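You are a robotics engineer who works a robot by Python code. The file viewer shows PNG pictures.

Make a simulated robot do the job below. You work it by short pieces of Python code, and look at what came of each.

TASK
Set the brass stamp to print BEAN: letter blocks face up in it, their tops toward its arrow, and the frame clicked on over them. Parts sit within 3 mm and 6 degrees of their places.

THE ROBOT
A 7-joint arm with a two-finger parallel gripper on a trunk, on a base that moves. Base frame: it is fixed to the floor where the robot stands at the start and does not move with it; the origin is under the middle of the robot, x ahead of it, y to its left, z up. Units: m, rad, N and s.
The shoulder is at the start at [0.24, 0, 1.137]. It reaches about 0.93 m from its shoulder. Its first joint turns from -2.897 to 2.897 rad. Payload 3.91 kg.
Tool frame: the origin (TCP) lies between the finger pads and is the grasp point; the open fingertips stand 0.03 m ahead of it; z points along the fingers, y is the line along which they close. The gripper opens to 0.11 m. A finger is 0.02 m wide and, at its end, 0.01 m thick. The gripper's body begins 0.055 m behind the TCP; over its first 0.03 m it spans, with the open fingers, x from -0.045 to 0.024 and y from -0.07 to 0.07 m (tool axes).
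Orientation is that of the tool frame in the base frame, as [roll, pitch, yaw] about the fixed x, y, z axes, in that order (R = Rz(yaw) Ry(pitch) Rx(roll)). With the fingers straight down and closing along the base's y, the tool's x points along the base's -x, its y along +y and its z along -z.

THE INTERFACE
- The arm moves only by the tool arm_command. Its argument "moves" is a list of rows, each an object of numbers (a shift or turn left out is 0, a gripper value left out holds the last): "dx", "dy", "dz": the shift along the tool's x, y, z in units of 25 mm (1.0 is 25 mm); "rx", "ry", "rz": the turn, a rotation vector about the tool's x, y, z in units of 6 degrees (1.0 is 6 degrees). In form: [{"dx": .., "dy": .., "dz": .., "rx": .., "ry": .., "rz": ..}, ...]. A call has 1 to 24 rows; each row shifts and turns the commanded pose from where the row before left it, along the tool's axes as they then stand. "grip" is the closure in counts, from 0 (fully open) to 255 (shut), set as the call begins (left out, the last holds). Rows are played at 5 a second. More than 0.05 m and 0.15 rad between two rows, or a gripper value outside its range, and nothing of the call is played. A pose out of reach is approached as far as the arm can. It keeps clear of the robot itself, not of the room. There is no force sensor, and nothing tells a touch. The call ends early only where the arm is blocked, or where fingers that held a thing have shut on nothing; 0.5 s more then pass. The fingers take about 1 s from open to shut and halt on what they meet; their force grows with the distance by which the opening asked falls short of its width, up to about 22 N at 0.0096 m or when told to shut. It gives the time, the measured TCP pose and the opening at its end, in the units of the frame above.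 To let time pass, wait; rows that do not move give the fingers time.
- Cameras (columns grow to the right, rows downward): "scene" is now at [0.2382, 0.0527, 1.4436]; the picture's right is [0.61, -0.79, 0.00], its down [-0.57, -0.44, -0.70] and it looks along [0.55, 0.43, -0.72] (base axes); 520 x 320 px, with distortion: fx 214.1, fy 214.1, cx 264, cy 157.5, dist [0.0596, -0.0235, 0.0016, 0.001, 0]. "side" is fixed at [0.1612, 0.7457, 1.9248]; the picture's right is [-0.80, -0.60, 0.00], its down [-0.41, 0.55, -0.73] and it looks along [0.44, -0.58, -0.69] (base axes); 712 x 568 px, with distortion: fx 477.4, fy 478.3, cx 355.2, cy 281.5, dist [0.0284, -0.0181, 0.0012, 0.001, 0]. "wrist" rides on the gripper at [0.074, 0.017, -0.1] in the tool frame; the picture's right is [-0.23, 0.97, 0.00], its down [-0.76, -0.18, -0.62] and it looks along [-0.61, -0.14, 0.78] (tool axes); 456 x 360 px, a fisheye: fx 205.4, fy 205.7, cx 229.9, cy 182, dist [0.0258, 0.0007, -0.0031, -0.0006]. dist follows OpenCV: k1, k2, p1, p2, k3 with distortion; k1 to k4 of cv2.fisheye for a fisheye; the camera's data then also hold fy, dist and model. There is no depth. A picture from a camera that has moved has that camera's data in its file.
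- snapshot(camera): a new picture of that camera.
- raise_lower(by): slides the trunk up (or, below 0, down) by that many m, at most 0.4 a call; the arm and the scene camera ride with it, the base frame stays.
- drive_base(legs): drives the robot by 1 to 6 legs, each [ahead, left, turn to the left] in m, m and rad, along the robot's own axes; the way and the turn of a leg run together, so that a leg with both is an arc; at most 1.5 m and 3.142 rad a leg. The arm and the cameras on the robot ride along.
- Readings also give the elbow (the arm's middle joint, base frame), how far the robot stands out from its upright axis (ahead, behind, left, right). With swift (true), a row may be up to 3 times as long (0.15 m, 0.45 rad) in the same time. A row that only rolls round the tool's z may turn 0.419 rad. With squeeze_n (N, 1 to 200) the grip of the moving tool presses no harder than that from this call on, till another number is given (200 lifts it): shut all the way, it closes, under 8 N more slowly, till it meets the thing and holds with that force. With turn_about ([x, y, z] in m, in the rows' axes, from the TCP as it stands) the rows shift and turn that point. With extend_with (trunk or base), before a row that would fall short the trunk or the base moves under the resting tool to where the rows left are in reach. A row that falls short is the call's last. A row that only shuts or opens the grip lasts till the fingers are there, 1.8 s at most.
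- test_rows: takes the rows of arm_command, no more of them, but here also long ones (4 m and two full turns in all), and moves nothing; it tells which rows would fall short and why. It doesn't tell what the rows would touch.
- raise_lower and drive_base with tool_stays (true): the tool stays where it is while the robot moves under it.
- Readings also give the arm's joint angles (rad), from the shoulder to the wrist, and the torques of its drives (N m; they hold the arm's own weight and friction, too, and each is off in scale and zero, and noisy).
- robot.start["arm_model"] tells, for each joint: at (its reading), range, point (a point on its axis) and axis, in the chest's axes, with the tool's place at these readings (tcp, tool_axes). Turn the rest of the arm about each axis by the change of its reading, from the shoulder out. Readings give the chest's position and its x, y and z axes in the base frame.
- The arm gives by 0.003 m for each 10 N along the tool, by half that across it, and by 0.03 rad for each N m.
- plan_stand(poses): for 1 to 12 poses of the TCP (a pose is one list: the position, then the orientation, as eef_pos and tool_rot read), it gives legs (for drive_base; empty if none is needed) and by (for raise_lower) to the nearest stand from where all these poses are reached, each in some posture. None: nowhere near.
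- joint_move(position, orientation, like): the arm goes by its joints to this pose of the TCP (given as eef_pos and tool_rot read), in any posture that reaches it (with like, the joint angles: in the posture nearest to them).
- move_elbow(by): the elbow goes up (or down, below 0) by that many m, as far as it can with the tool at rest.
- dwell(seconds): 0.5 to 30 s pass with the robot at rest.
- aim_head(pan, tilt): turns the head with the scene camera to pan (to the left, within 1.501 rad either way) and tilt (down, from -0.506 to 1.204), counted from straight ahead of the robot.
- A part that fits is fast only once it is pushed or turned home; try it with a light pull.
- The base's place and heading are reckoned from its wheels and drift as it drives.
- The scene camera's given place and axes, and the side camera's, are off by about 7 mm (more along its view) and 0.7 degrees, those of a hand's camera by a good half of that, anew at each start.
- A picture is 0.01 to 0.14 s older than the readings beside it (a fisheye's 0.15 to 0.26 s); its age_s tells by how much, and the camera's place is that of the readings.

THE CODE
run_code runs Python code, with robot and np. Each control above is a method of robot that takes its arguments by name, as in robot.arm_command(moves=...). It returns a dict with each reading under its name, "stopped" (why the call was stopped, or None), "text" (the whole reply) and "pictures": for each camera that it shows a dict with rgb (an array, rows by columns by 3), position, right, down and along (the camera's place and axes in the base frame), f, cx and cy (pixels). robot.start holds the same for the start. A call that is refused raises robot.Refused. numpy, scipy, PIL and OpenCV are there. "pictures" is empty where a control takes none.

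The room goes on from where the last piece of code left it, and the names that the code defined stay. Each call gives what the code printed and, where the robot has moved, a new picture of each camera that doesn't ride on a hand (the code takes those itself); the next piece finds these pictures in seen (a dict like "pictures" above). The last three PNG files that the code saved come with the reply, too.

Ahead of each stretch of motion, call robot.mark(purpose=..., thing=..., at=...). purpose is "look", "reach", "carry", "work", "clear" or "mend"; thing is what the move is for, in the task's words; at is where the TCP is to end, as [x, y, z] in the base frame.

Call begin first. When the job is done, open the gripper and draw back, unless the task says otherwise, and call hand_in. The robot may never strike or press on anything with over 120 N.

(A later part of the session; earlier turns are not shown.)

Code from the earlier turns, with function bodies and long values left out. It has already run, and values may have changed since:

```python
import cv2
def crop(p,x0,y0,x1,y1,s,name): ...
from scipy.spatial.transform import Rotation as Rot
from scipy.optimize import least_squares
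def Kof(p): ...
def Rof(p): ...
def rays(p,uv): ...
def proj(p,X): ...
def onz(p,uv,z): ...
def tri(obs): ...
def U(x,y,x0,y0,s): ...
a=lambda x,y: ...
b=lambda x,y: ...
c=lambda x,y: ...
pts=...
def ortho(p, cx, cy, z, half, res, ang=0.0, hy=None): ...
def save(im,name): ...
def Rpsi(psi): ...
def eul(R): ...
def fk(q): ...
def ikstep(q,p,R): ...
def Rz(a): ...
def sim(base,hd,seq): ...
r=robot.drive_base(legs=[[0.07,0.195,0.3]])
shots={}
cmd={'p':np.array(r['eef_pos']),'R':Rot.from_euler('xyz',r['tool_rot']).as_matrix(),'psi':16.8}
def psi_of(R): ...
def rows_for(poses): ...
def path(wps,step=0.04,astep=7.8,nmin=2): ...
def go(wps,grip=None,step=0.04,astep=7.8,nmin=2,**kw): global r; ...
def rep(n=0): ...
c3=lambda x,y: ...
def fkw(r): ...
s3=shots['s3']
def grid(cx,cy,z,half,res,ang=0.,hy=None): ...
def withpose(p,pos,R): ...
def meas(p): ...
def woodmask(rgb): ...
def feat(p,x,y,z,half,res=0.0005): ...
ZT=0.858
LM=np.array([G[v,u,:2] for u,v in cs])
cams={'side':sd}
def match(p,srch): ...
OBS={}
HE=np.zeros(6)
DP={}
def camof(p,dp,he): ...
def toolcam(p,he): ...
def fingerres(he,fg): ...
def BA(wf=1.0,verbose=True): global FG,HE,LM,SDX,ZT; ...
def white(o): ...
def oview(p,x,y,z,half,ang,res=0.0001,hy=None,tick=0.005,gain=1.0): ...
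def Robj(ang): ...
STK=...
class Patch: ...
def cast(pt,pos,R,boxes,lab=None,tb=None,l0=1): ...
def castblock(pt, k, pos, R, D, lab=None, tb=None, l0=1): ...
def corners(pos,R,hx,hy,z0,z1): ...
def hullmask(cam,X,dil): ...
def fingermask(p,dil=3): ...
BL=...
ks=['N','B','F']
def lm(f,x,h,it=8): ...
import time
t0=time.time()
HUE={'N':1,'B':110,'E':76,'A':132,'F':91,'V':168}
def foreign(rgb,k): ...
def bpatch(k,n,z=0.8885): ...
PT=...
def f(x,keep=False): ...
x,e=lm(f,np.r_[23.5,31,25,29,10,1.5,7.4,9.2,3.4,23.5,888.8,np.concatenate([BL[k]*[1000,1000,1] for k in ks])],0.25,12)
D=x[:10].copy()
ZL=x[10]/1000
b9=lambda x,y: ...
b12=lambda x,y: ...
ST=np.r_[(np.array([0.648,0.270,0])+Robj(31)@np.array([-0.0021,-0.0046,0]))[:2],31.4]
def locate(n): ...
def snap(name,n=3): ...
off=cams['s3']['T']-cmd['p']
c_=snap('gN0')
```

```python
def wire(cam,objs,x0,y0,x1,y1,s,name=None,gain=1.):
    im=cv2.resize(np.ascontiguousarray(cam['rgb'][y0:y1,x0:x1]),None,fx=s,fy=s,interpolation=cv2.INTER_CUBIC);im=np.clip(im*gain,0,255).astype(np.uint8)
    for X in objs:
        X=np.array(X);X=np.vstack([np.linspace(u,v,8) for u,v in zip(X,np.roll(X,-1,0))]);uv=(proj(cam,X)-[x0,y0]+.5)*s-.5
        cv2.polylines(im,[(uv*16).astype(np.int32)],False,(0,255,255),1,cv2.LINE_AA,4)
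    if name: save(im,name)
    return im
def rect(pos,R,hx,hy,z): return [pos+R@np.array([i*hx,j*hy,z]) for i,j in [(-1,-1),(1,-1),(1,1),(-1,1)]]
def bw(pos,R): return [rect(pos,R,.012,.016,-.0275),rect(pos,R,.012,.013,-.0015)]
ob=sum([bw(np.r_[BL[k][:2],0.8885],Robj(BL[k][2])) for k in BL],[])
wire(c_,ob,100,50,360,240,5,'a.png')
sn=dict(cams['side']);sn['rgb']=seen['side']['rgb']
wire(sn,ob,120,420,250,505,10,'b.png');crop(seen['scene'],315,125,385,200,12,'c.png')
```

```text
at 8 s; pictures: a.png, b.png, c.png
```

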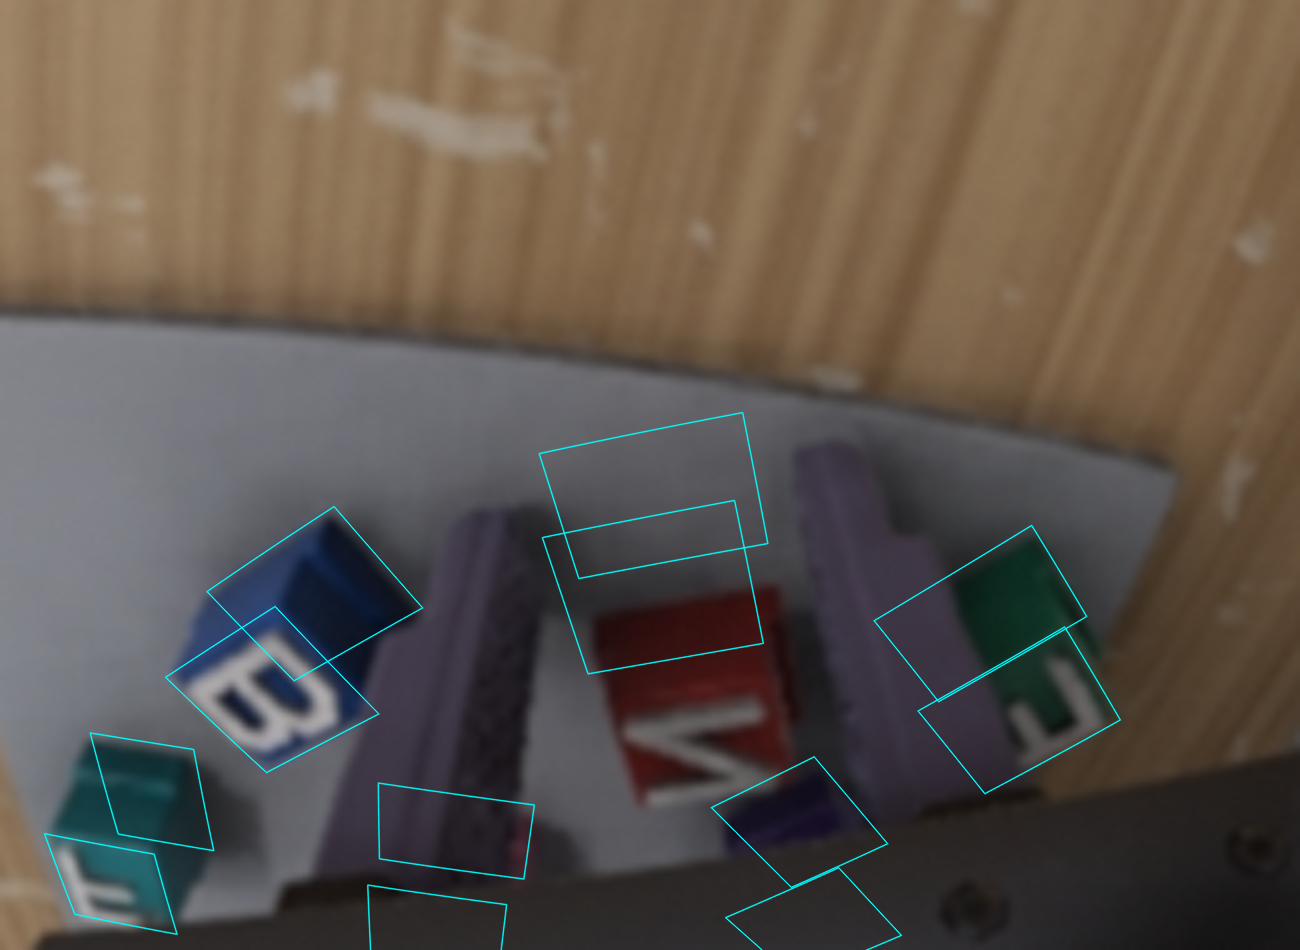

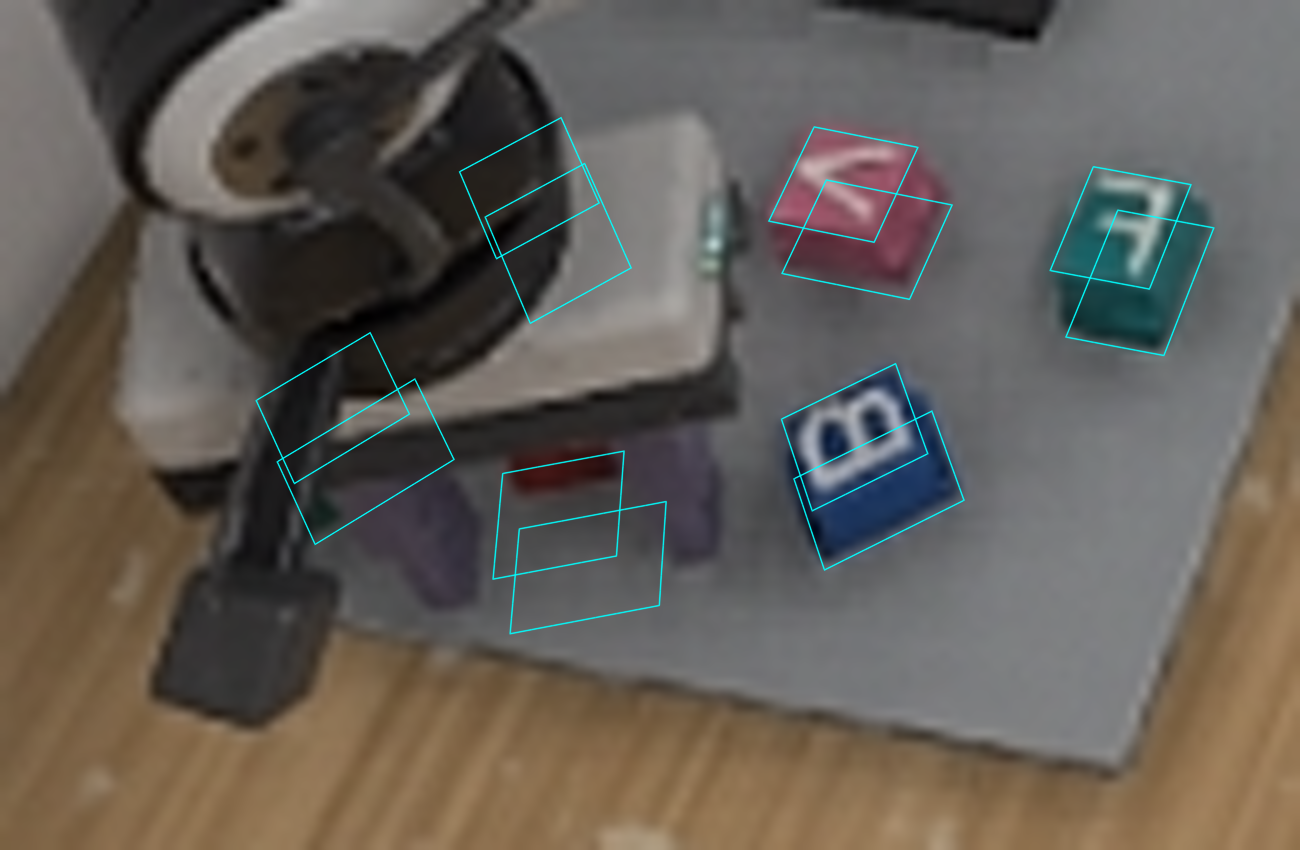

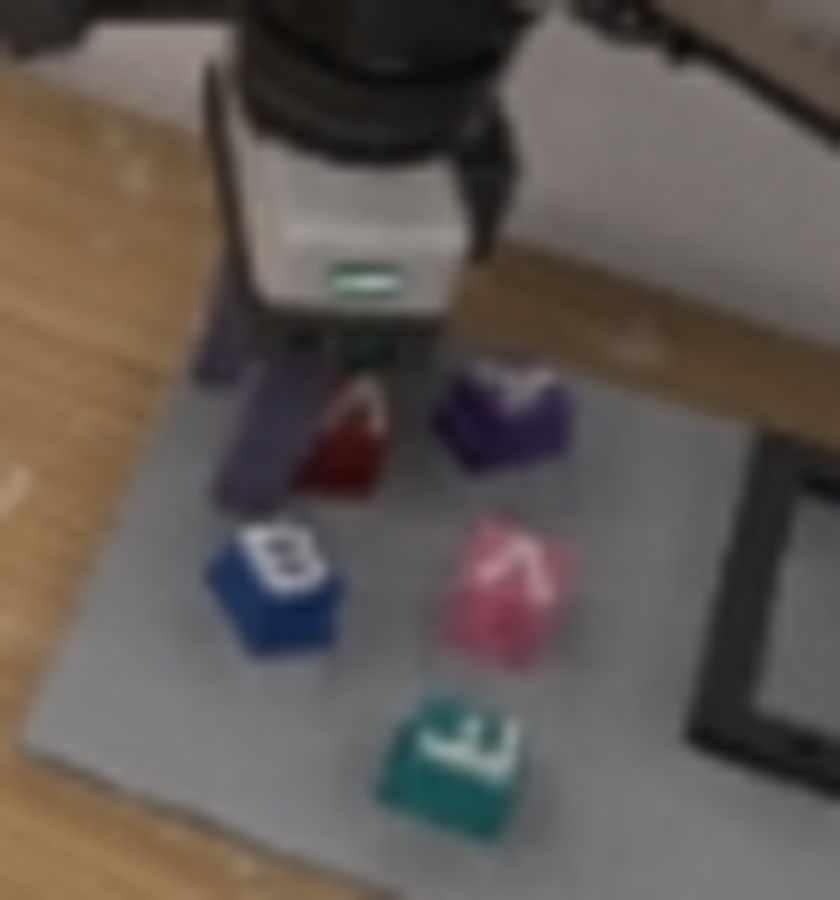

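```python
def fitblock(k,views,freez=False,name='a.png',z=None):
    z=z or ZL
    for rep_ in range(2):
        PT=[bpatch(k,n,z) for n in views]
        def f(x,keep=False): return np.concatenate([pt.resid(castblock(pt,k,np.r_[x[:2]/1000,x[3]/1000 if freez else z],Robj(x[2]),D)[0],lum=0.25,keep=keep) for pt in PT])
        x,e=lm(f,np.r_[BL[k]*[1000,1000,1],[z*1000] if freez else []],0.25,12);BL[k]=x[:3]/[1000,1000,1]
    f(x,True);print(k,x,e)
    if name: save(np.hstack([pt.show(300) for pt in PT]),name)
    return x
Nold=BL['N'].copy()
BL['N'][:2]=onz(c_,[U(663,778,130,70,6)],0.888)[0][:2];print(BL['N'])
fitblock('N',['gN0'],True);fitblock('N',['gN0'])
fitblock('A',['s2','s3','side'],name='b.png');fitblock('E',['s2','s3','side'],name='c.png');fitblock('V',['s2','side'],name=None)
for k in BL: print(k,BL[k],'tool',(c_['TR'].T@(np.r_[BL[k][:2],0.888]-c_['T'])*1000).round(1))
```

```text
[ 0.7943  0.5809 47.7268]
N [795.0583 580.5646  48.4902 889.6737] 3.8867124998982936
N [795.3604 580.1104  48.408 ] 3.8617062033500056
A [842.7974 555.2025 -19.3342] 2.523772009599694
E [833.0212 614.605   73.3363] 2.794502249766739
V [784.5363 510.4744 205.2026] 2.684159591987621
N [ 0.7954  0.5801 48.408 ] tool [-31.7  -0.4  14.5]
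B [   0.7335    0.5498 -113.8027] tool [ -6.4 -64.5  14.6]
E [ 0.833   0.6146 73.3363] tool [-36.3  50.5  14.4]
A [  0.8428   0.5552 -19.3342] tool [-83.6  13.2  14.6]
F [  0.7229   0.4803 -64.2057] tool [ -45.5 -123.    14.9]
V [  0.7845   0.5105 205.2026] tool [-70.7 -59.1  14.7]
at 8 s; pictures: a.png, b.png, c.png
```

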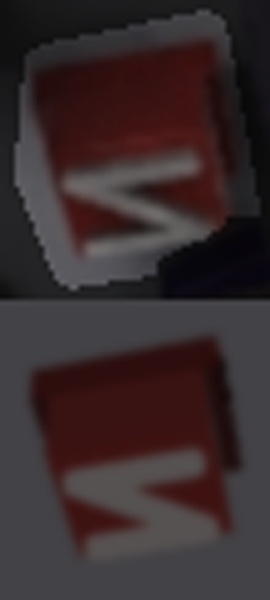

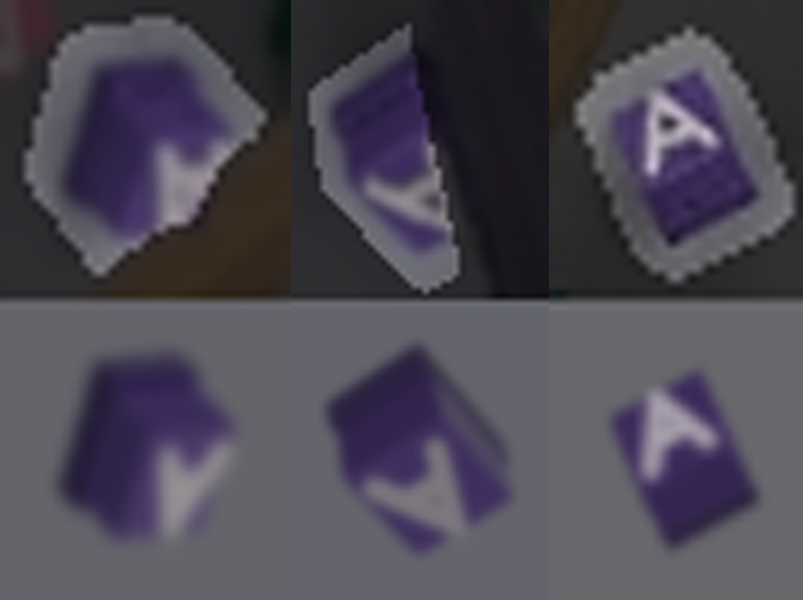

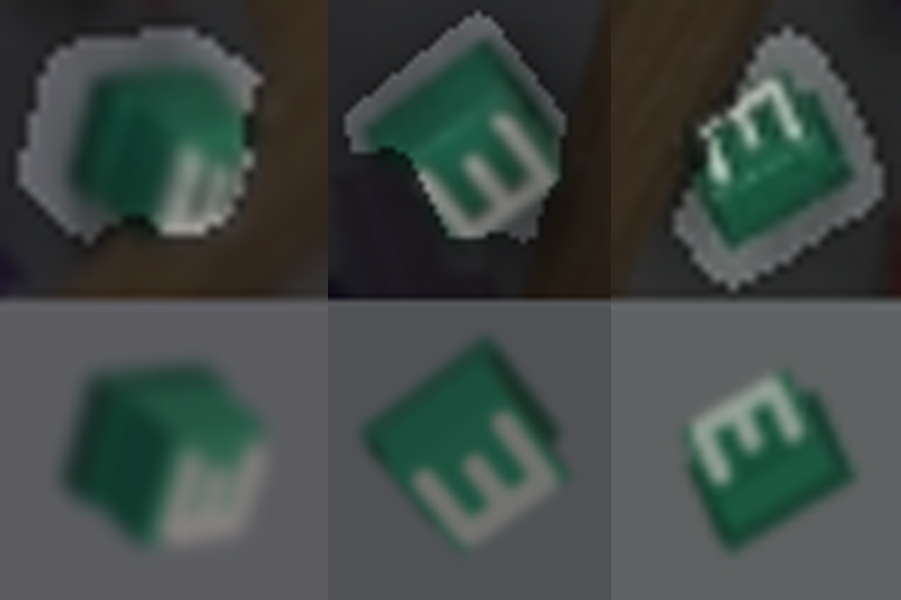

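```python
def aim(c_,X,psi=None):
    # command that brings the true TCP to X, from the last located picture
    d=np.array(X)-c_['T']+c_['cmd']['p']
    return (*d,c_['cmd']['psi'] if psi is None else psi)
robot.mark(purpose='reach',thing='letter block N',at=[0.795,0.580,0.903])
go([aim(c_,[0.7952,0.5803,0.903],-41.9)],grip=171,step=0.015)
c_=snap('gN1');crop(c_,130,70,330,240,6,'b.png');fitblock('N',['gN1'],True)
print('tool',(c_['TR'].T@(np.r_[BL['N'][:2],0.888]-c_['T'])*1000).round(1))
```

```text
rows 4 t 9.2 pos [0.7943, 0.5781, 0.9049] err mm [-0.   1.3  1.4] psi -41.97 z [-0.0038 -0.0027 -1.    ] w 0.0358 
 q [0.44, 1.658, -1.752, 1.361, -1.445, 1.415, -1.215] tq [0.97, 19.07, 7.45, -1.45, -0.04, -0.12, 0.01] chest [0.1761, 0.2488, 1.1364] None
gN1 marks 17 rms 0.31 dp [-0.4  2.9 -1.5  0.2 -1.6  0.2] 
 TCP [0.7944 0.5806 0.903 ] -cmd [ 0.1  3.8 -0.6] psi -41.87 z [-0.001  -0.0027 -1.    ]
N [795.9484 578.5729  47.5426 886.808 ] 4.483289692402289
tool [-2.5 -0.4 15. ]
at 9 s; pictures: scene, side, b.png, a.png
```

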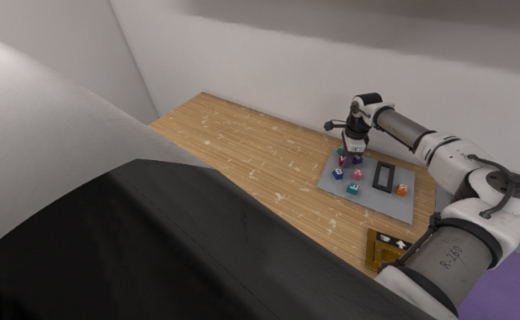

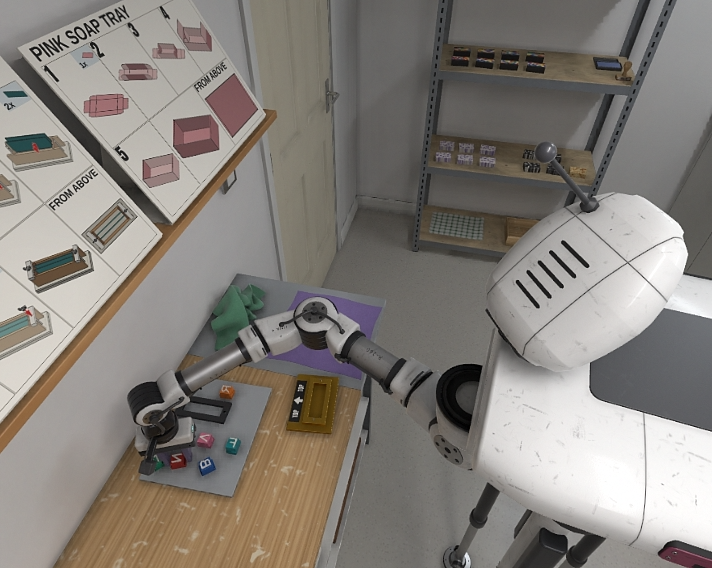

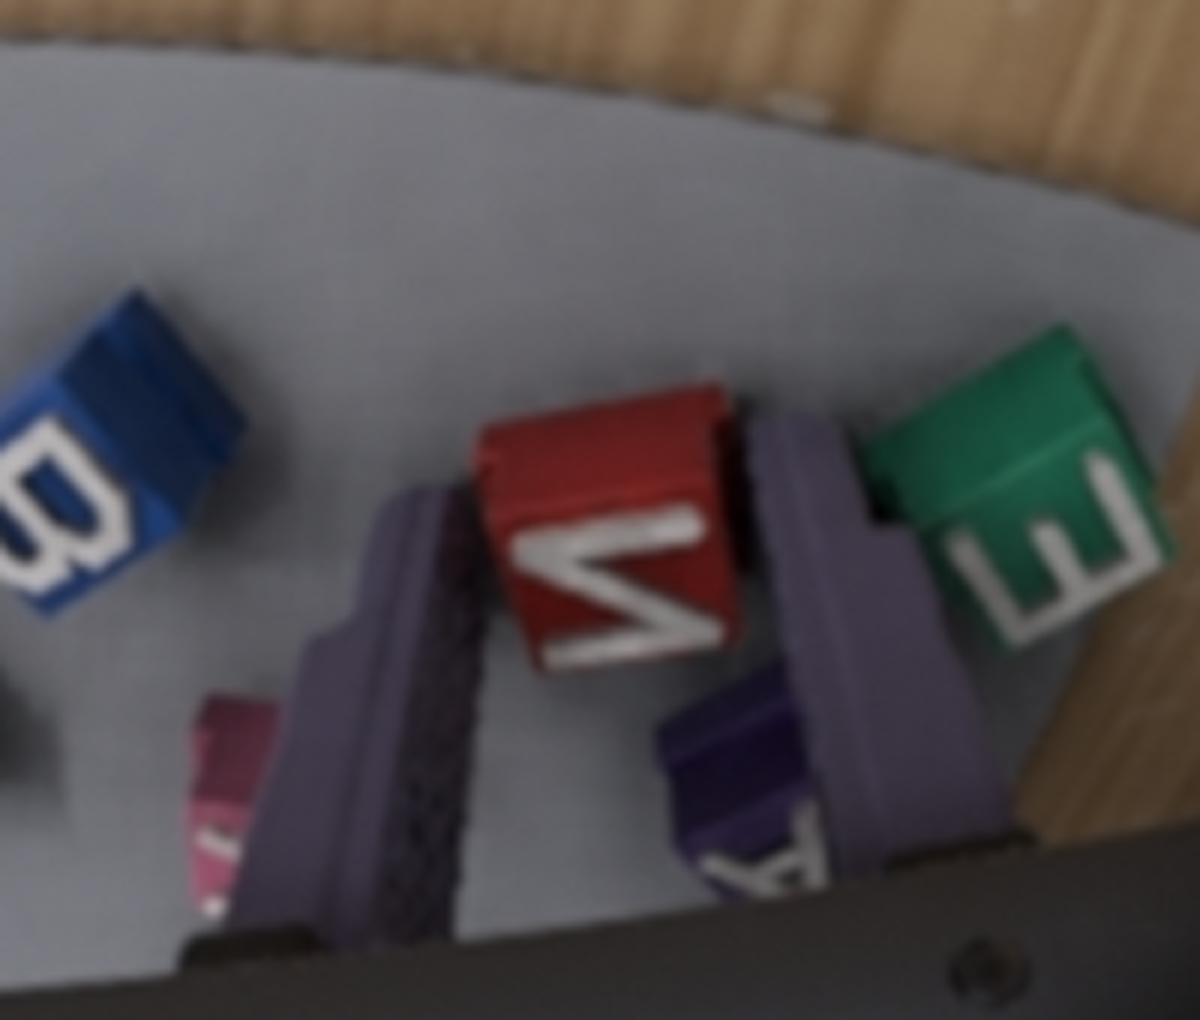

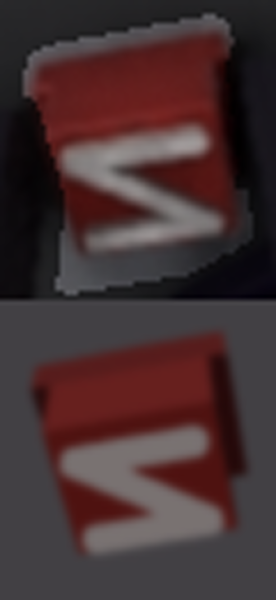

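```python
def grip(g,**kw):
    global r
    r=robot.arm_command(moves=[{'dx':0.0}],grip=int(g),**kw);rep(1)
def stp(x,y,z): return np.r_[ST[:2],0]+Robj(ST[2])@np.array([x,y,z])
grip(255)
c_=snap('gN2');crop(c_,170,110,290,210,8,'a.png')
if 0.02<r['width']<0.029:
    X=stp(-0.035,0,0.928);robot.mark(purpose='carry',thing='letter block N',at=[float(v) for v in stp(-0.0365,0,0.907)])
    t=aim(c_,X,-58.6);p0=cmd['p']
    go([(p0[0]-.002,p0[1]-.003,0.945,cmd['psi']),((p0[0]+t[0])/2,(p0[1]+t[1])/2,0.965,-50),(t[0]+.004,t[1]+.006,0.945,t[3]),t],step=0.035)
    c_=snap('hN0');crop(c_,130,70,330,240,6,'b.png')
```

```text
rows 1 t 10.0 pos [0.7954, 0.5787, 0.9044] err mm [1.1 1.9 0.9] psi -41.97 z [-0.0023 -0.0041 -1.    ] w 0.0311 
 q [0.438, 1.658, -1.754, 1.356, -1.445, 1.415, -1.215] tq [0.83, 18.69, 7.21, -1.5, 0.01, -0.05, 0.01] chest [0.1761, 0.2488, 1.1364] None
gN2 marks 15 rms 0.15 dp [ 1.5  0.6 -0.8  0.  -1.3 -0.9] 
 TCP [0.7966 0.579  0.9035] -cmd [ 2.3  2.2 -0. ] psi -41.94 z [ 0.0002 -0.0039 -1.    ]
at 10 s; pictures: scene, side, a.png
```

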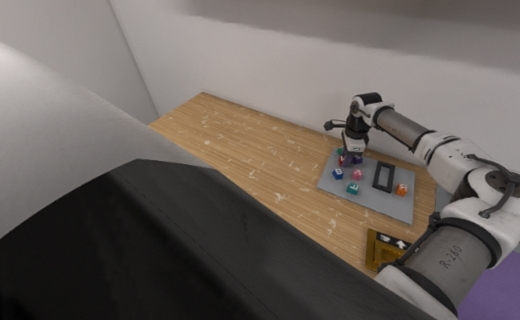

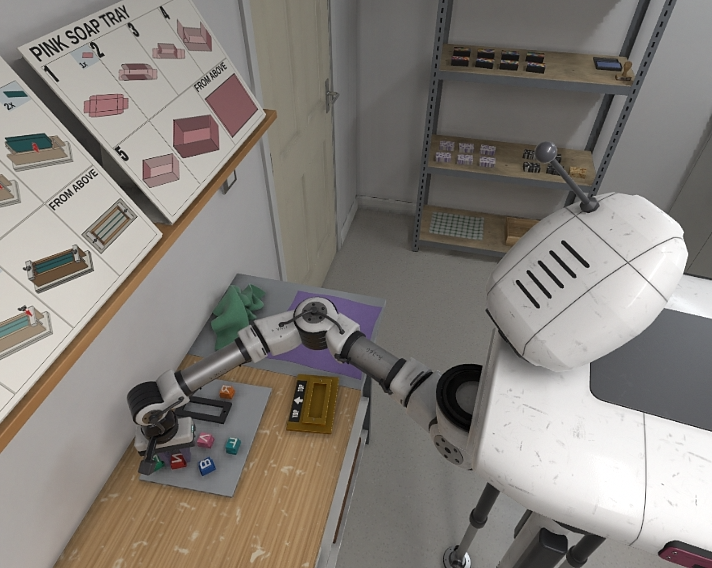

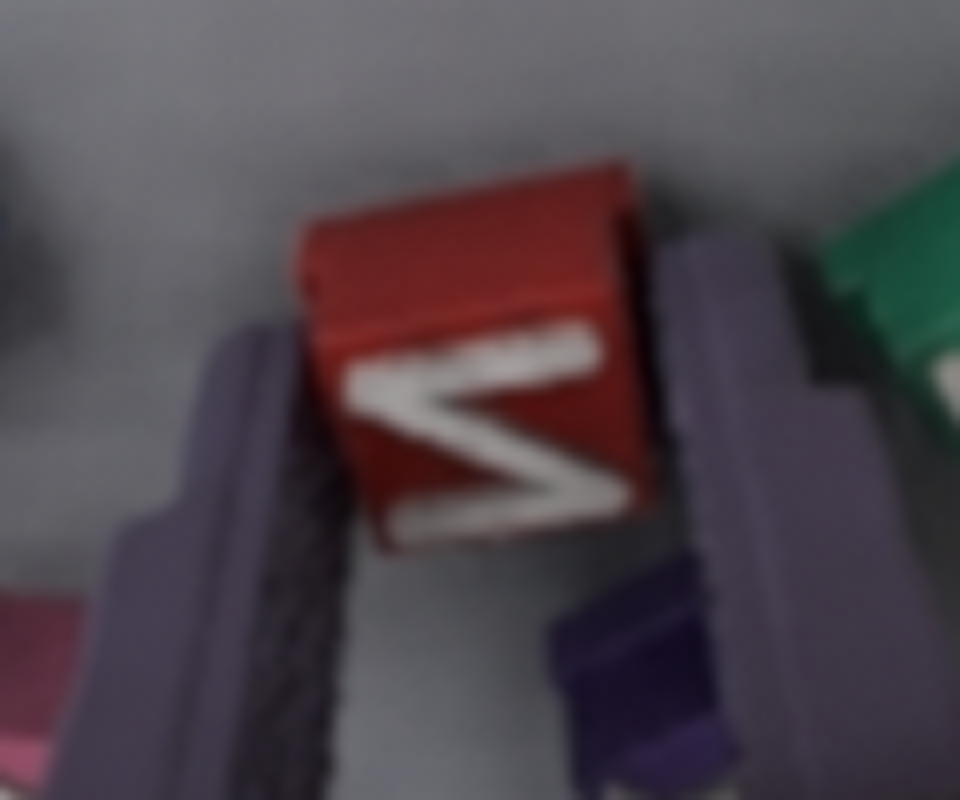

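```python
print(r['text'])
c_=snap('gN3');crop(c_,190,115,280,190,12,'a.png')
s=robot.snapshot(camera='side');crop(s['pictures']['side'],150,435,215,485,16,'b.png')
```

```text
time_s: 10.0
eef_pos: [0.7954, 0.5787, 0.9044]
tool_rot: [-3.137, 0.001, 2.409]
width: 0.0311
joint angles: [0.438, 1.658, -1.754, 1.356, -1.445, 1.415, -1.215]
joint torques: [0.83, 18.69, 7.21, -1.5, 0.01, -0.05, 0.01]
elbow: [0.6312, 0.2604, 1.1649]
joints allow a turn about the tool's z of: [4.538, -1.745]
trunk travel left (down, up): [-0.652, 0.031]
robot x, y, heading: [0.0413, 0.2073, 0.293]
stands out: [0.889, 0.34, 0.34, 0.34]
chest position: [0.1761, 0.2488, 1.1364]
chest axes: [[0.9571, 0.2897, 0.0], [-0.2897, 0.9571, 0.0], [0.0, 0.0, 1.0]]
head pan, tilt: [0.658, 0.803]
gN3 marks 15 rms 0.15 dp [ 1.5  0.7 -0.8 -0.  -1.1 -1. ] 
 TCP [0.7966 0.579  0.9035] -cmd [ 2.3  2.3 -0. ] psi -41.94 z [-0.    -0.004 -1.   ]
at 10 s; pictures: a.png, b.png
```

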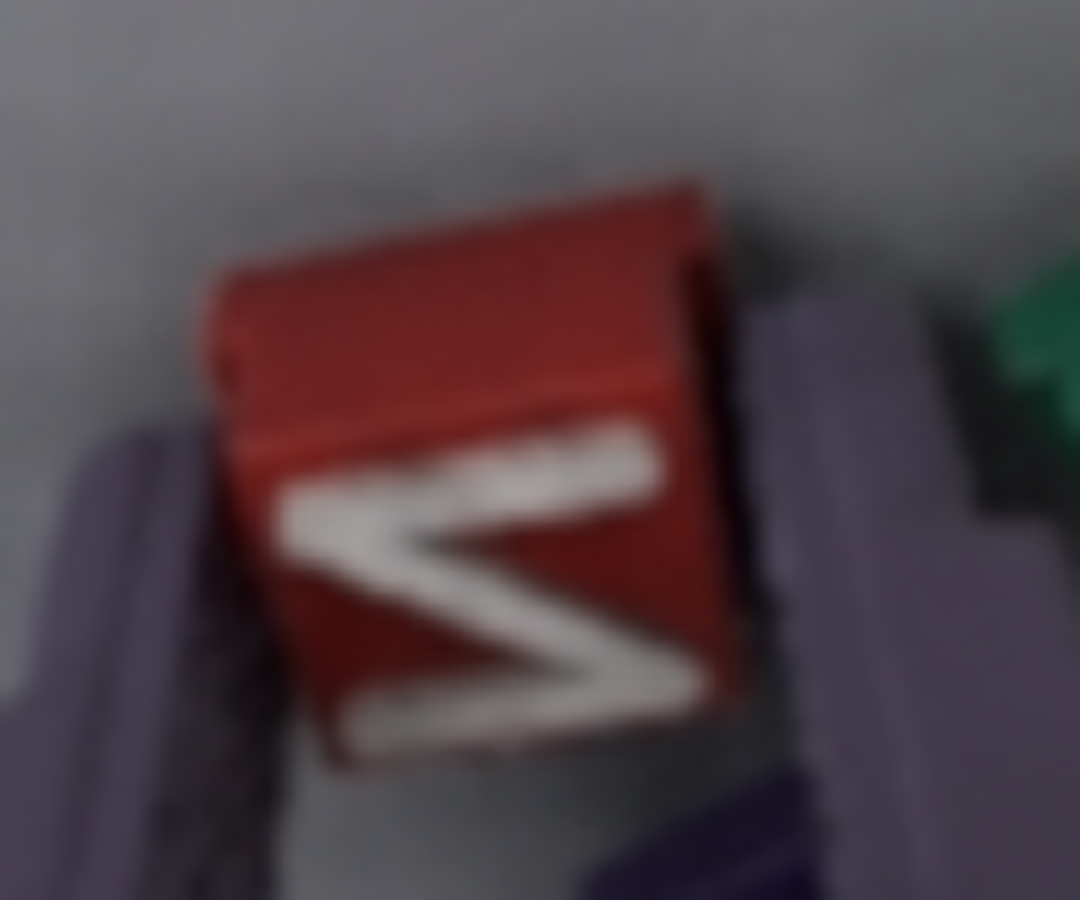

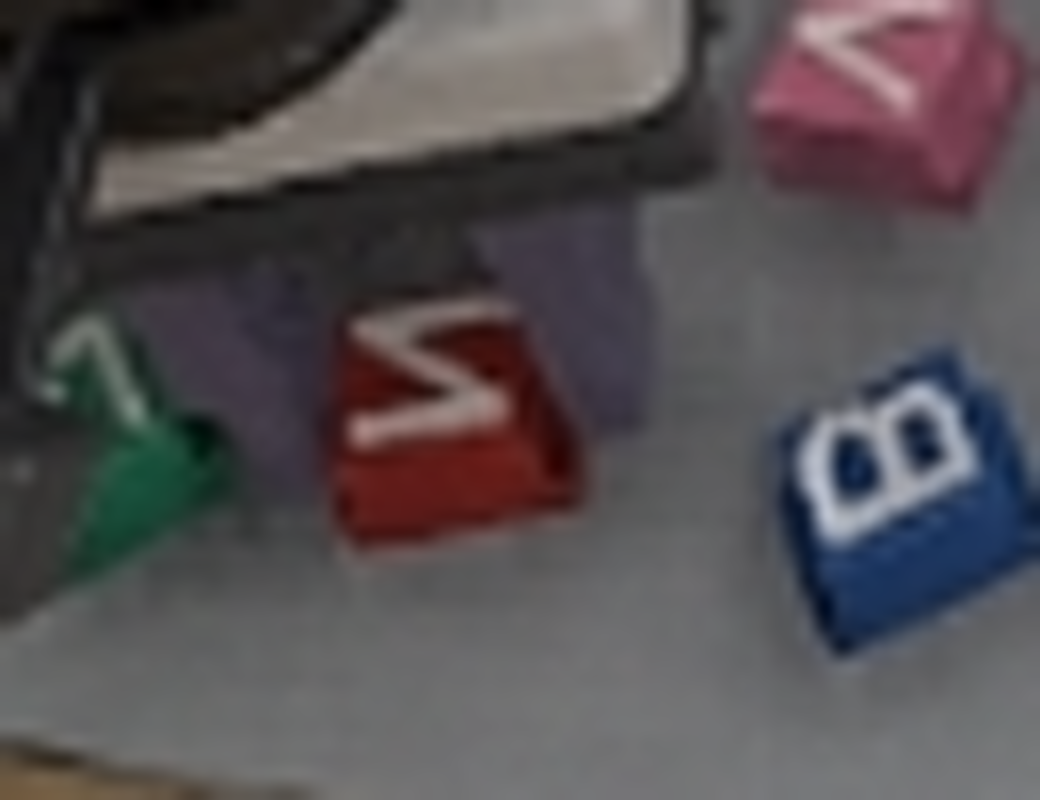

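```python
robot.mark(purpose='mend',thing='letter block N',at=[0.796,0.579,0.908])
grip(171)
go([(*(cmd['p']+[-0.0005,0.0005,0.0045]),cmd['psi'])],nmin=1,step=0.05)
grip(255)
c_=snap('gN4');crop(c_,190,110,280,190,12,'a.png')
OBS.pop('gN3',None)
t0=time.time();BA();print(time.time()-t0)
```

```text
rows 1 t 11.0 pos [0.794, 0.5782, 0.9042] err mm [-0.3  1.4  0.7] psi -41.97 z [-0.0023 -0.0041 -1.    ] w 0.0358 
 q [0.436, 1.658, -1.754, 1.36, -1.445, 1.415, -1.213] tq [1.25, 18.51, 7.27, -1.84, -0.01, -0.04, -0.01] chest [0.1761, 0.2489, 1.1364] None
rows 2 t 11.8 pos [0.7941, 0.5779, 0.9081] err mm [0.3 0.6 0.1] psi -41.97 z [-0.0023 -0.0041 -1.    ] w 0.0358 
 q [0.438, 1.663, -1.749, 1.36, -1.442, 1.421, -1.213] tq [1.03, 18.72, 7.37, -1.76, 0.02, -0.02, -0.02] chest [0.1761, 0.2489, 1.1364] None
rows 1 t 12.5 pos [0.7941, 0.5779, 0.9081] err mm [0.3 0.6 0.1] psi -41.97 z [-0.0023 -0.0041 -1.    ] w 0.0249 
 q [0.438, 1.663, -1.749, 1.36, -1.442, 1.421, -1.213] tq [1.01, 18.64, 7.49, -1.96, -0.02, -0.08, -0.01] chest [0.1761, 0.2489, 1.1364] None
gN4 marks 16 rms 0.12 dp [ 1.1  1.5 -1.3  0.3 -1.8  0. ] 
 TCP [0.7958 0.5794 0.9073] -cmd [ 2.   2.1 -0.8] psi -41.92 z [-0.     -0.0036 -1.    ]
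s1 49 rms 0.17 dp [-0.   0.8 -0.8  0.3  0.1  1. ]
s2 32 rms 0.11 dp [-0.5 -1.2  0.9 -0.9  0.7 -1.8]
s3 41 rms 0.08 dp [ 0.1 -1.   0.9 -0.8  1.   2.5]
gN0 20 rms 0.11 dp [-0.2  0.1 -0.8 -0.7  0.8 -1.4]
gN1 17 rms 0.24 dp [-0.9  1.7 -0.4  0.6 -0.5  0.5]
gN2 15 rms 0.11 dp [ 0.9 -0.6  0.3  0.3 -0.3 -0.4]
gN4 16 rms 0.05 dp [ 0.5  0.2 -0.2  0.5 -0.8  0.4]
HE [  3.4749  -1.6923  -1.1013  -1.6176   1.1689 -10.7397] 
 sg [0.816  0.3441 1.2834 0.971  1.3287 1.8523] 
FG [ 0.0089  0.0002  0.0232 -0.062   0.0241  0.0442] side [ 0.0111 -0.0019 -0.0057  0.0058  0.0059 -0.0016] ZT 0.855681130676936 0.0011882613224130977
[[0.0, 0.2], [-0.3, 0.3], [0.9, -0.8], [1.5, -0.2], [-0.3, 0.4], [0.2, 0.2], [-0.2, -0.3], [-0.2, 0.1], [0.1, 0.0]]
1.7362914085388184
at 13 s; pictures: scene, side, a.png
```

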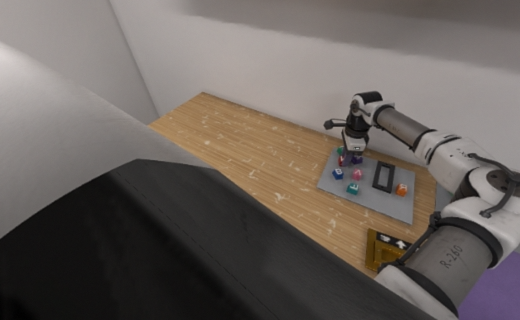

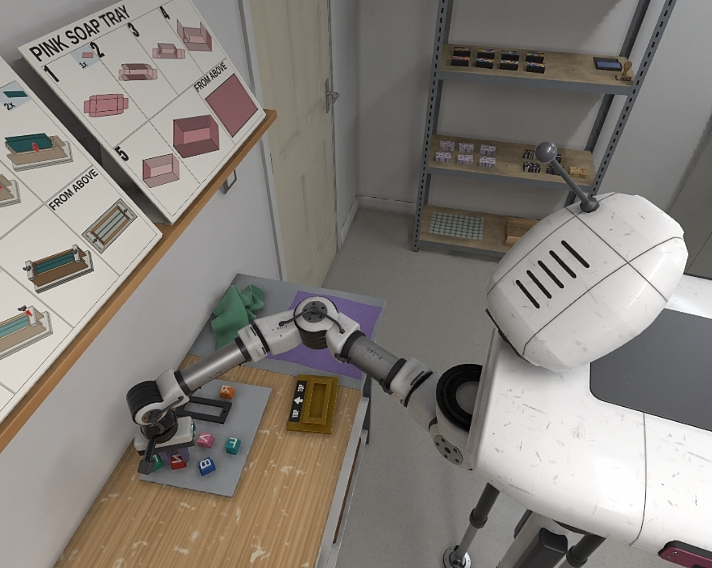

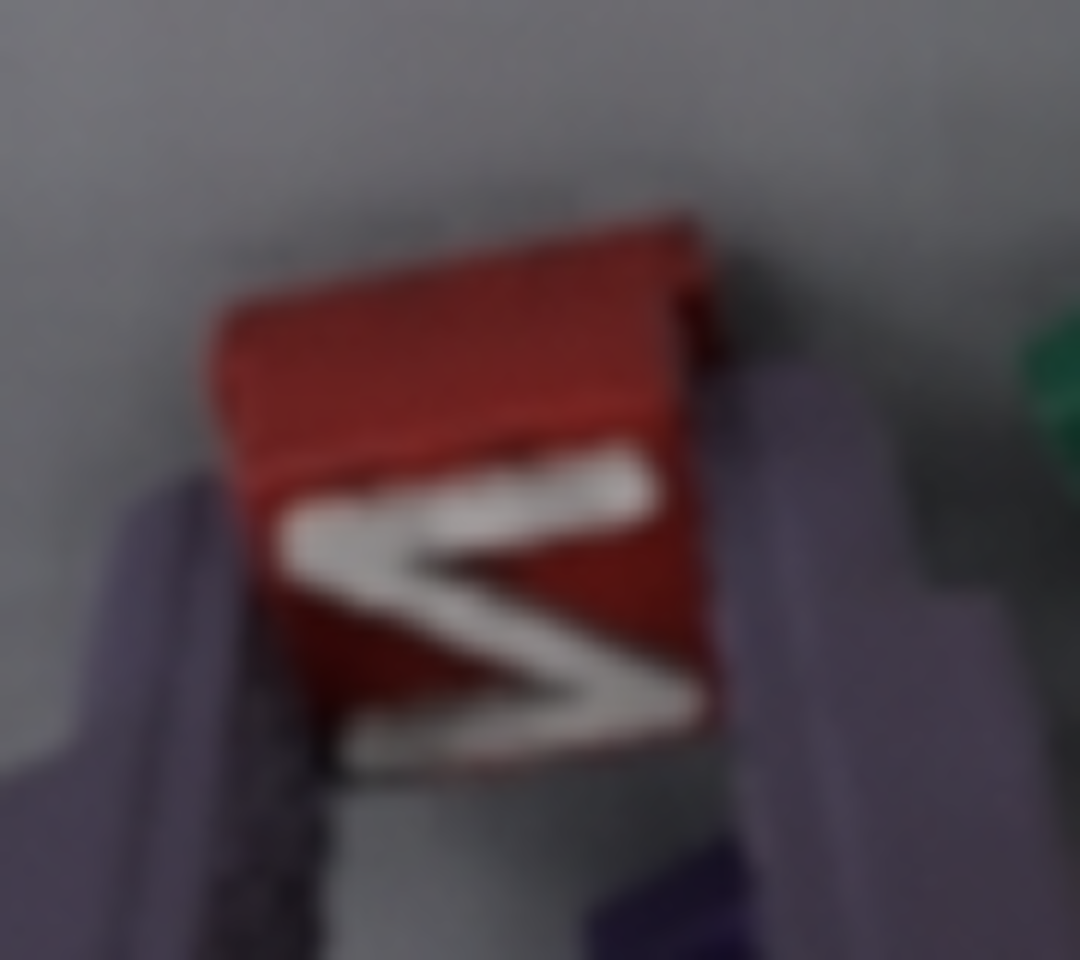

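```python
c_=cams['gN4']
X=stp(-0.035,0,0.934);robot.mark(purpose='carry',thing='letter block N',at=[float(v) for v in stp(-0.0365,0,0.911)])
t=(X[0]+0.001,X[1]-0.002,X[2],-58.6);p0=cmd['p']
go([(p0[0]-.002,p0[1]-.003,0.95,cmd['psi']),((p0[0]+t[0])/2,(p0[1]+t[1])/2,0.968,-50),(t[0]+.004,t[1]+.006,0.95,t[3]),t],step=0.035)
c_=snap('hN0');crop(c_,130,70,330,240,6,'b.png');crop(c_,0,0,456,360,3,'a.png');crop(seen['side'],270,360,360,450,10,'c.png')
```

```text
rows 12 t 15.3 pos [0.6263, 0.2996, 0.9318] err mm [ 0.6  2.3 -2.2] psi -58.53 z [-0.008  -0.0014 -1.    ] w 0.0249 
 q [1.375, 1.799, -1.674, 2.304, -1.459, 1.346, -0.923] tq [0.65, 12.24, 6.6, -1.53, -0.06, 0.01, 0.02] chest [0.1763, 0.2489, 1.1364] None
hN0 marks 10 rms 0.16 dp [ 2.7  1.6  5.6  1.7 -3.2  3.3] 
 TCP [0.63   0.3005 0.9386] -cmd [4.3 3.2 4.6] psi -58.31 z [-0.004   0.0009 -1.    ]
at 15 s; pictures: scene, side, b.png, a.png, c.png
```

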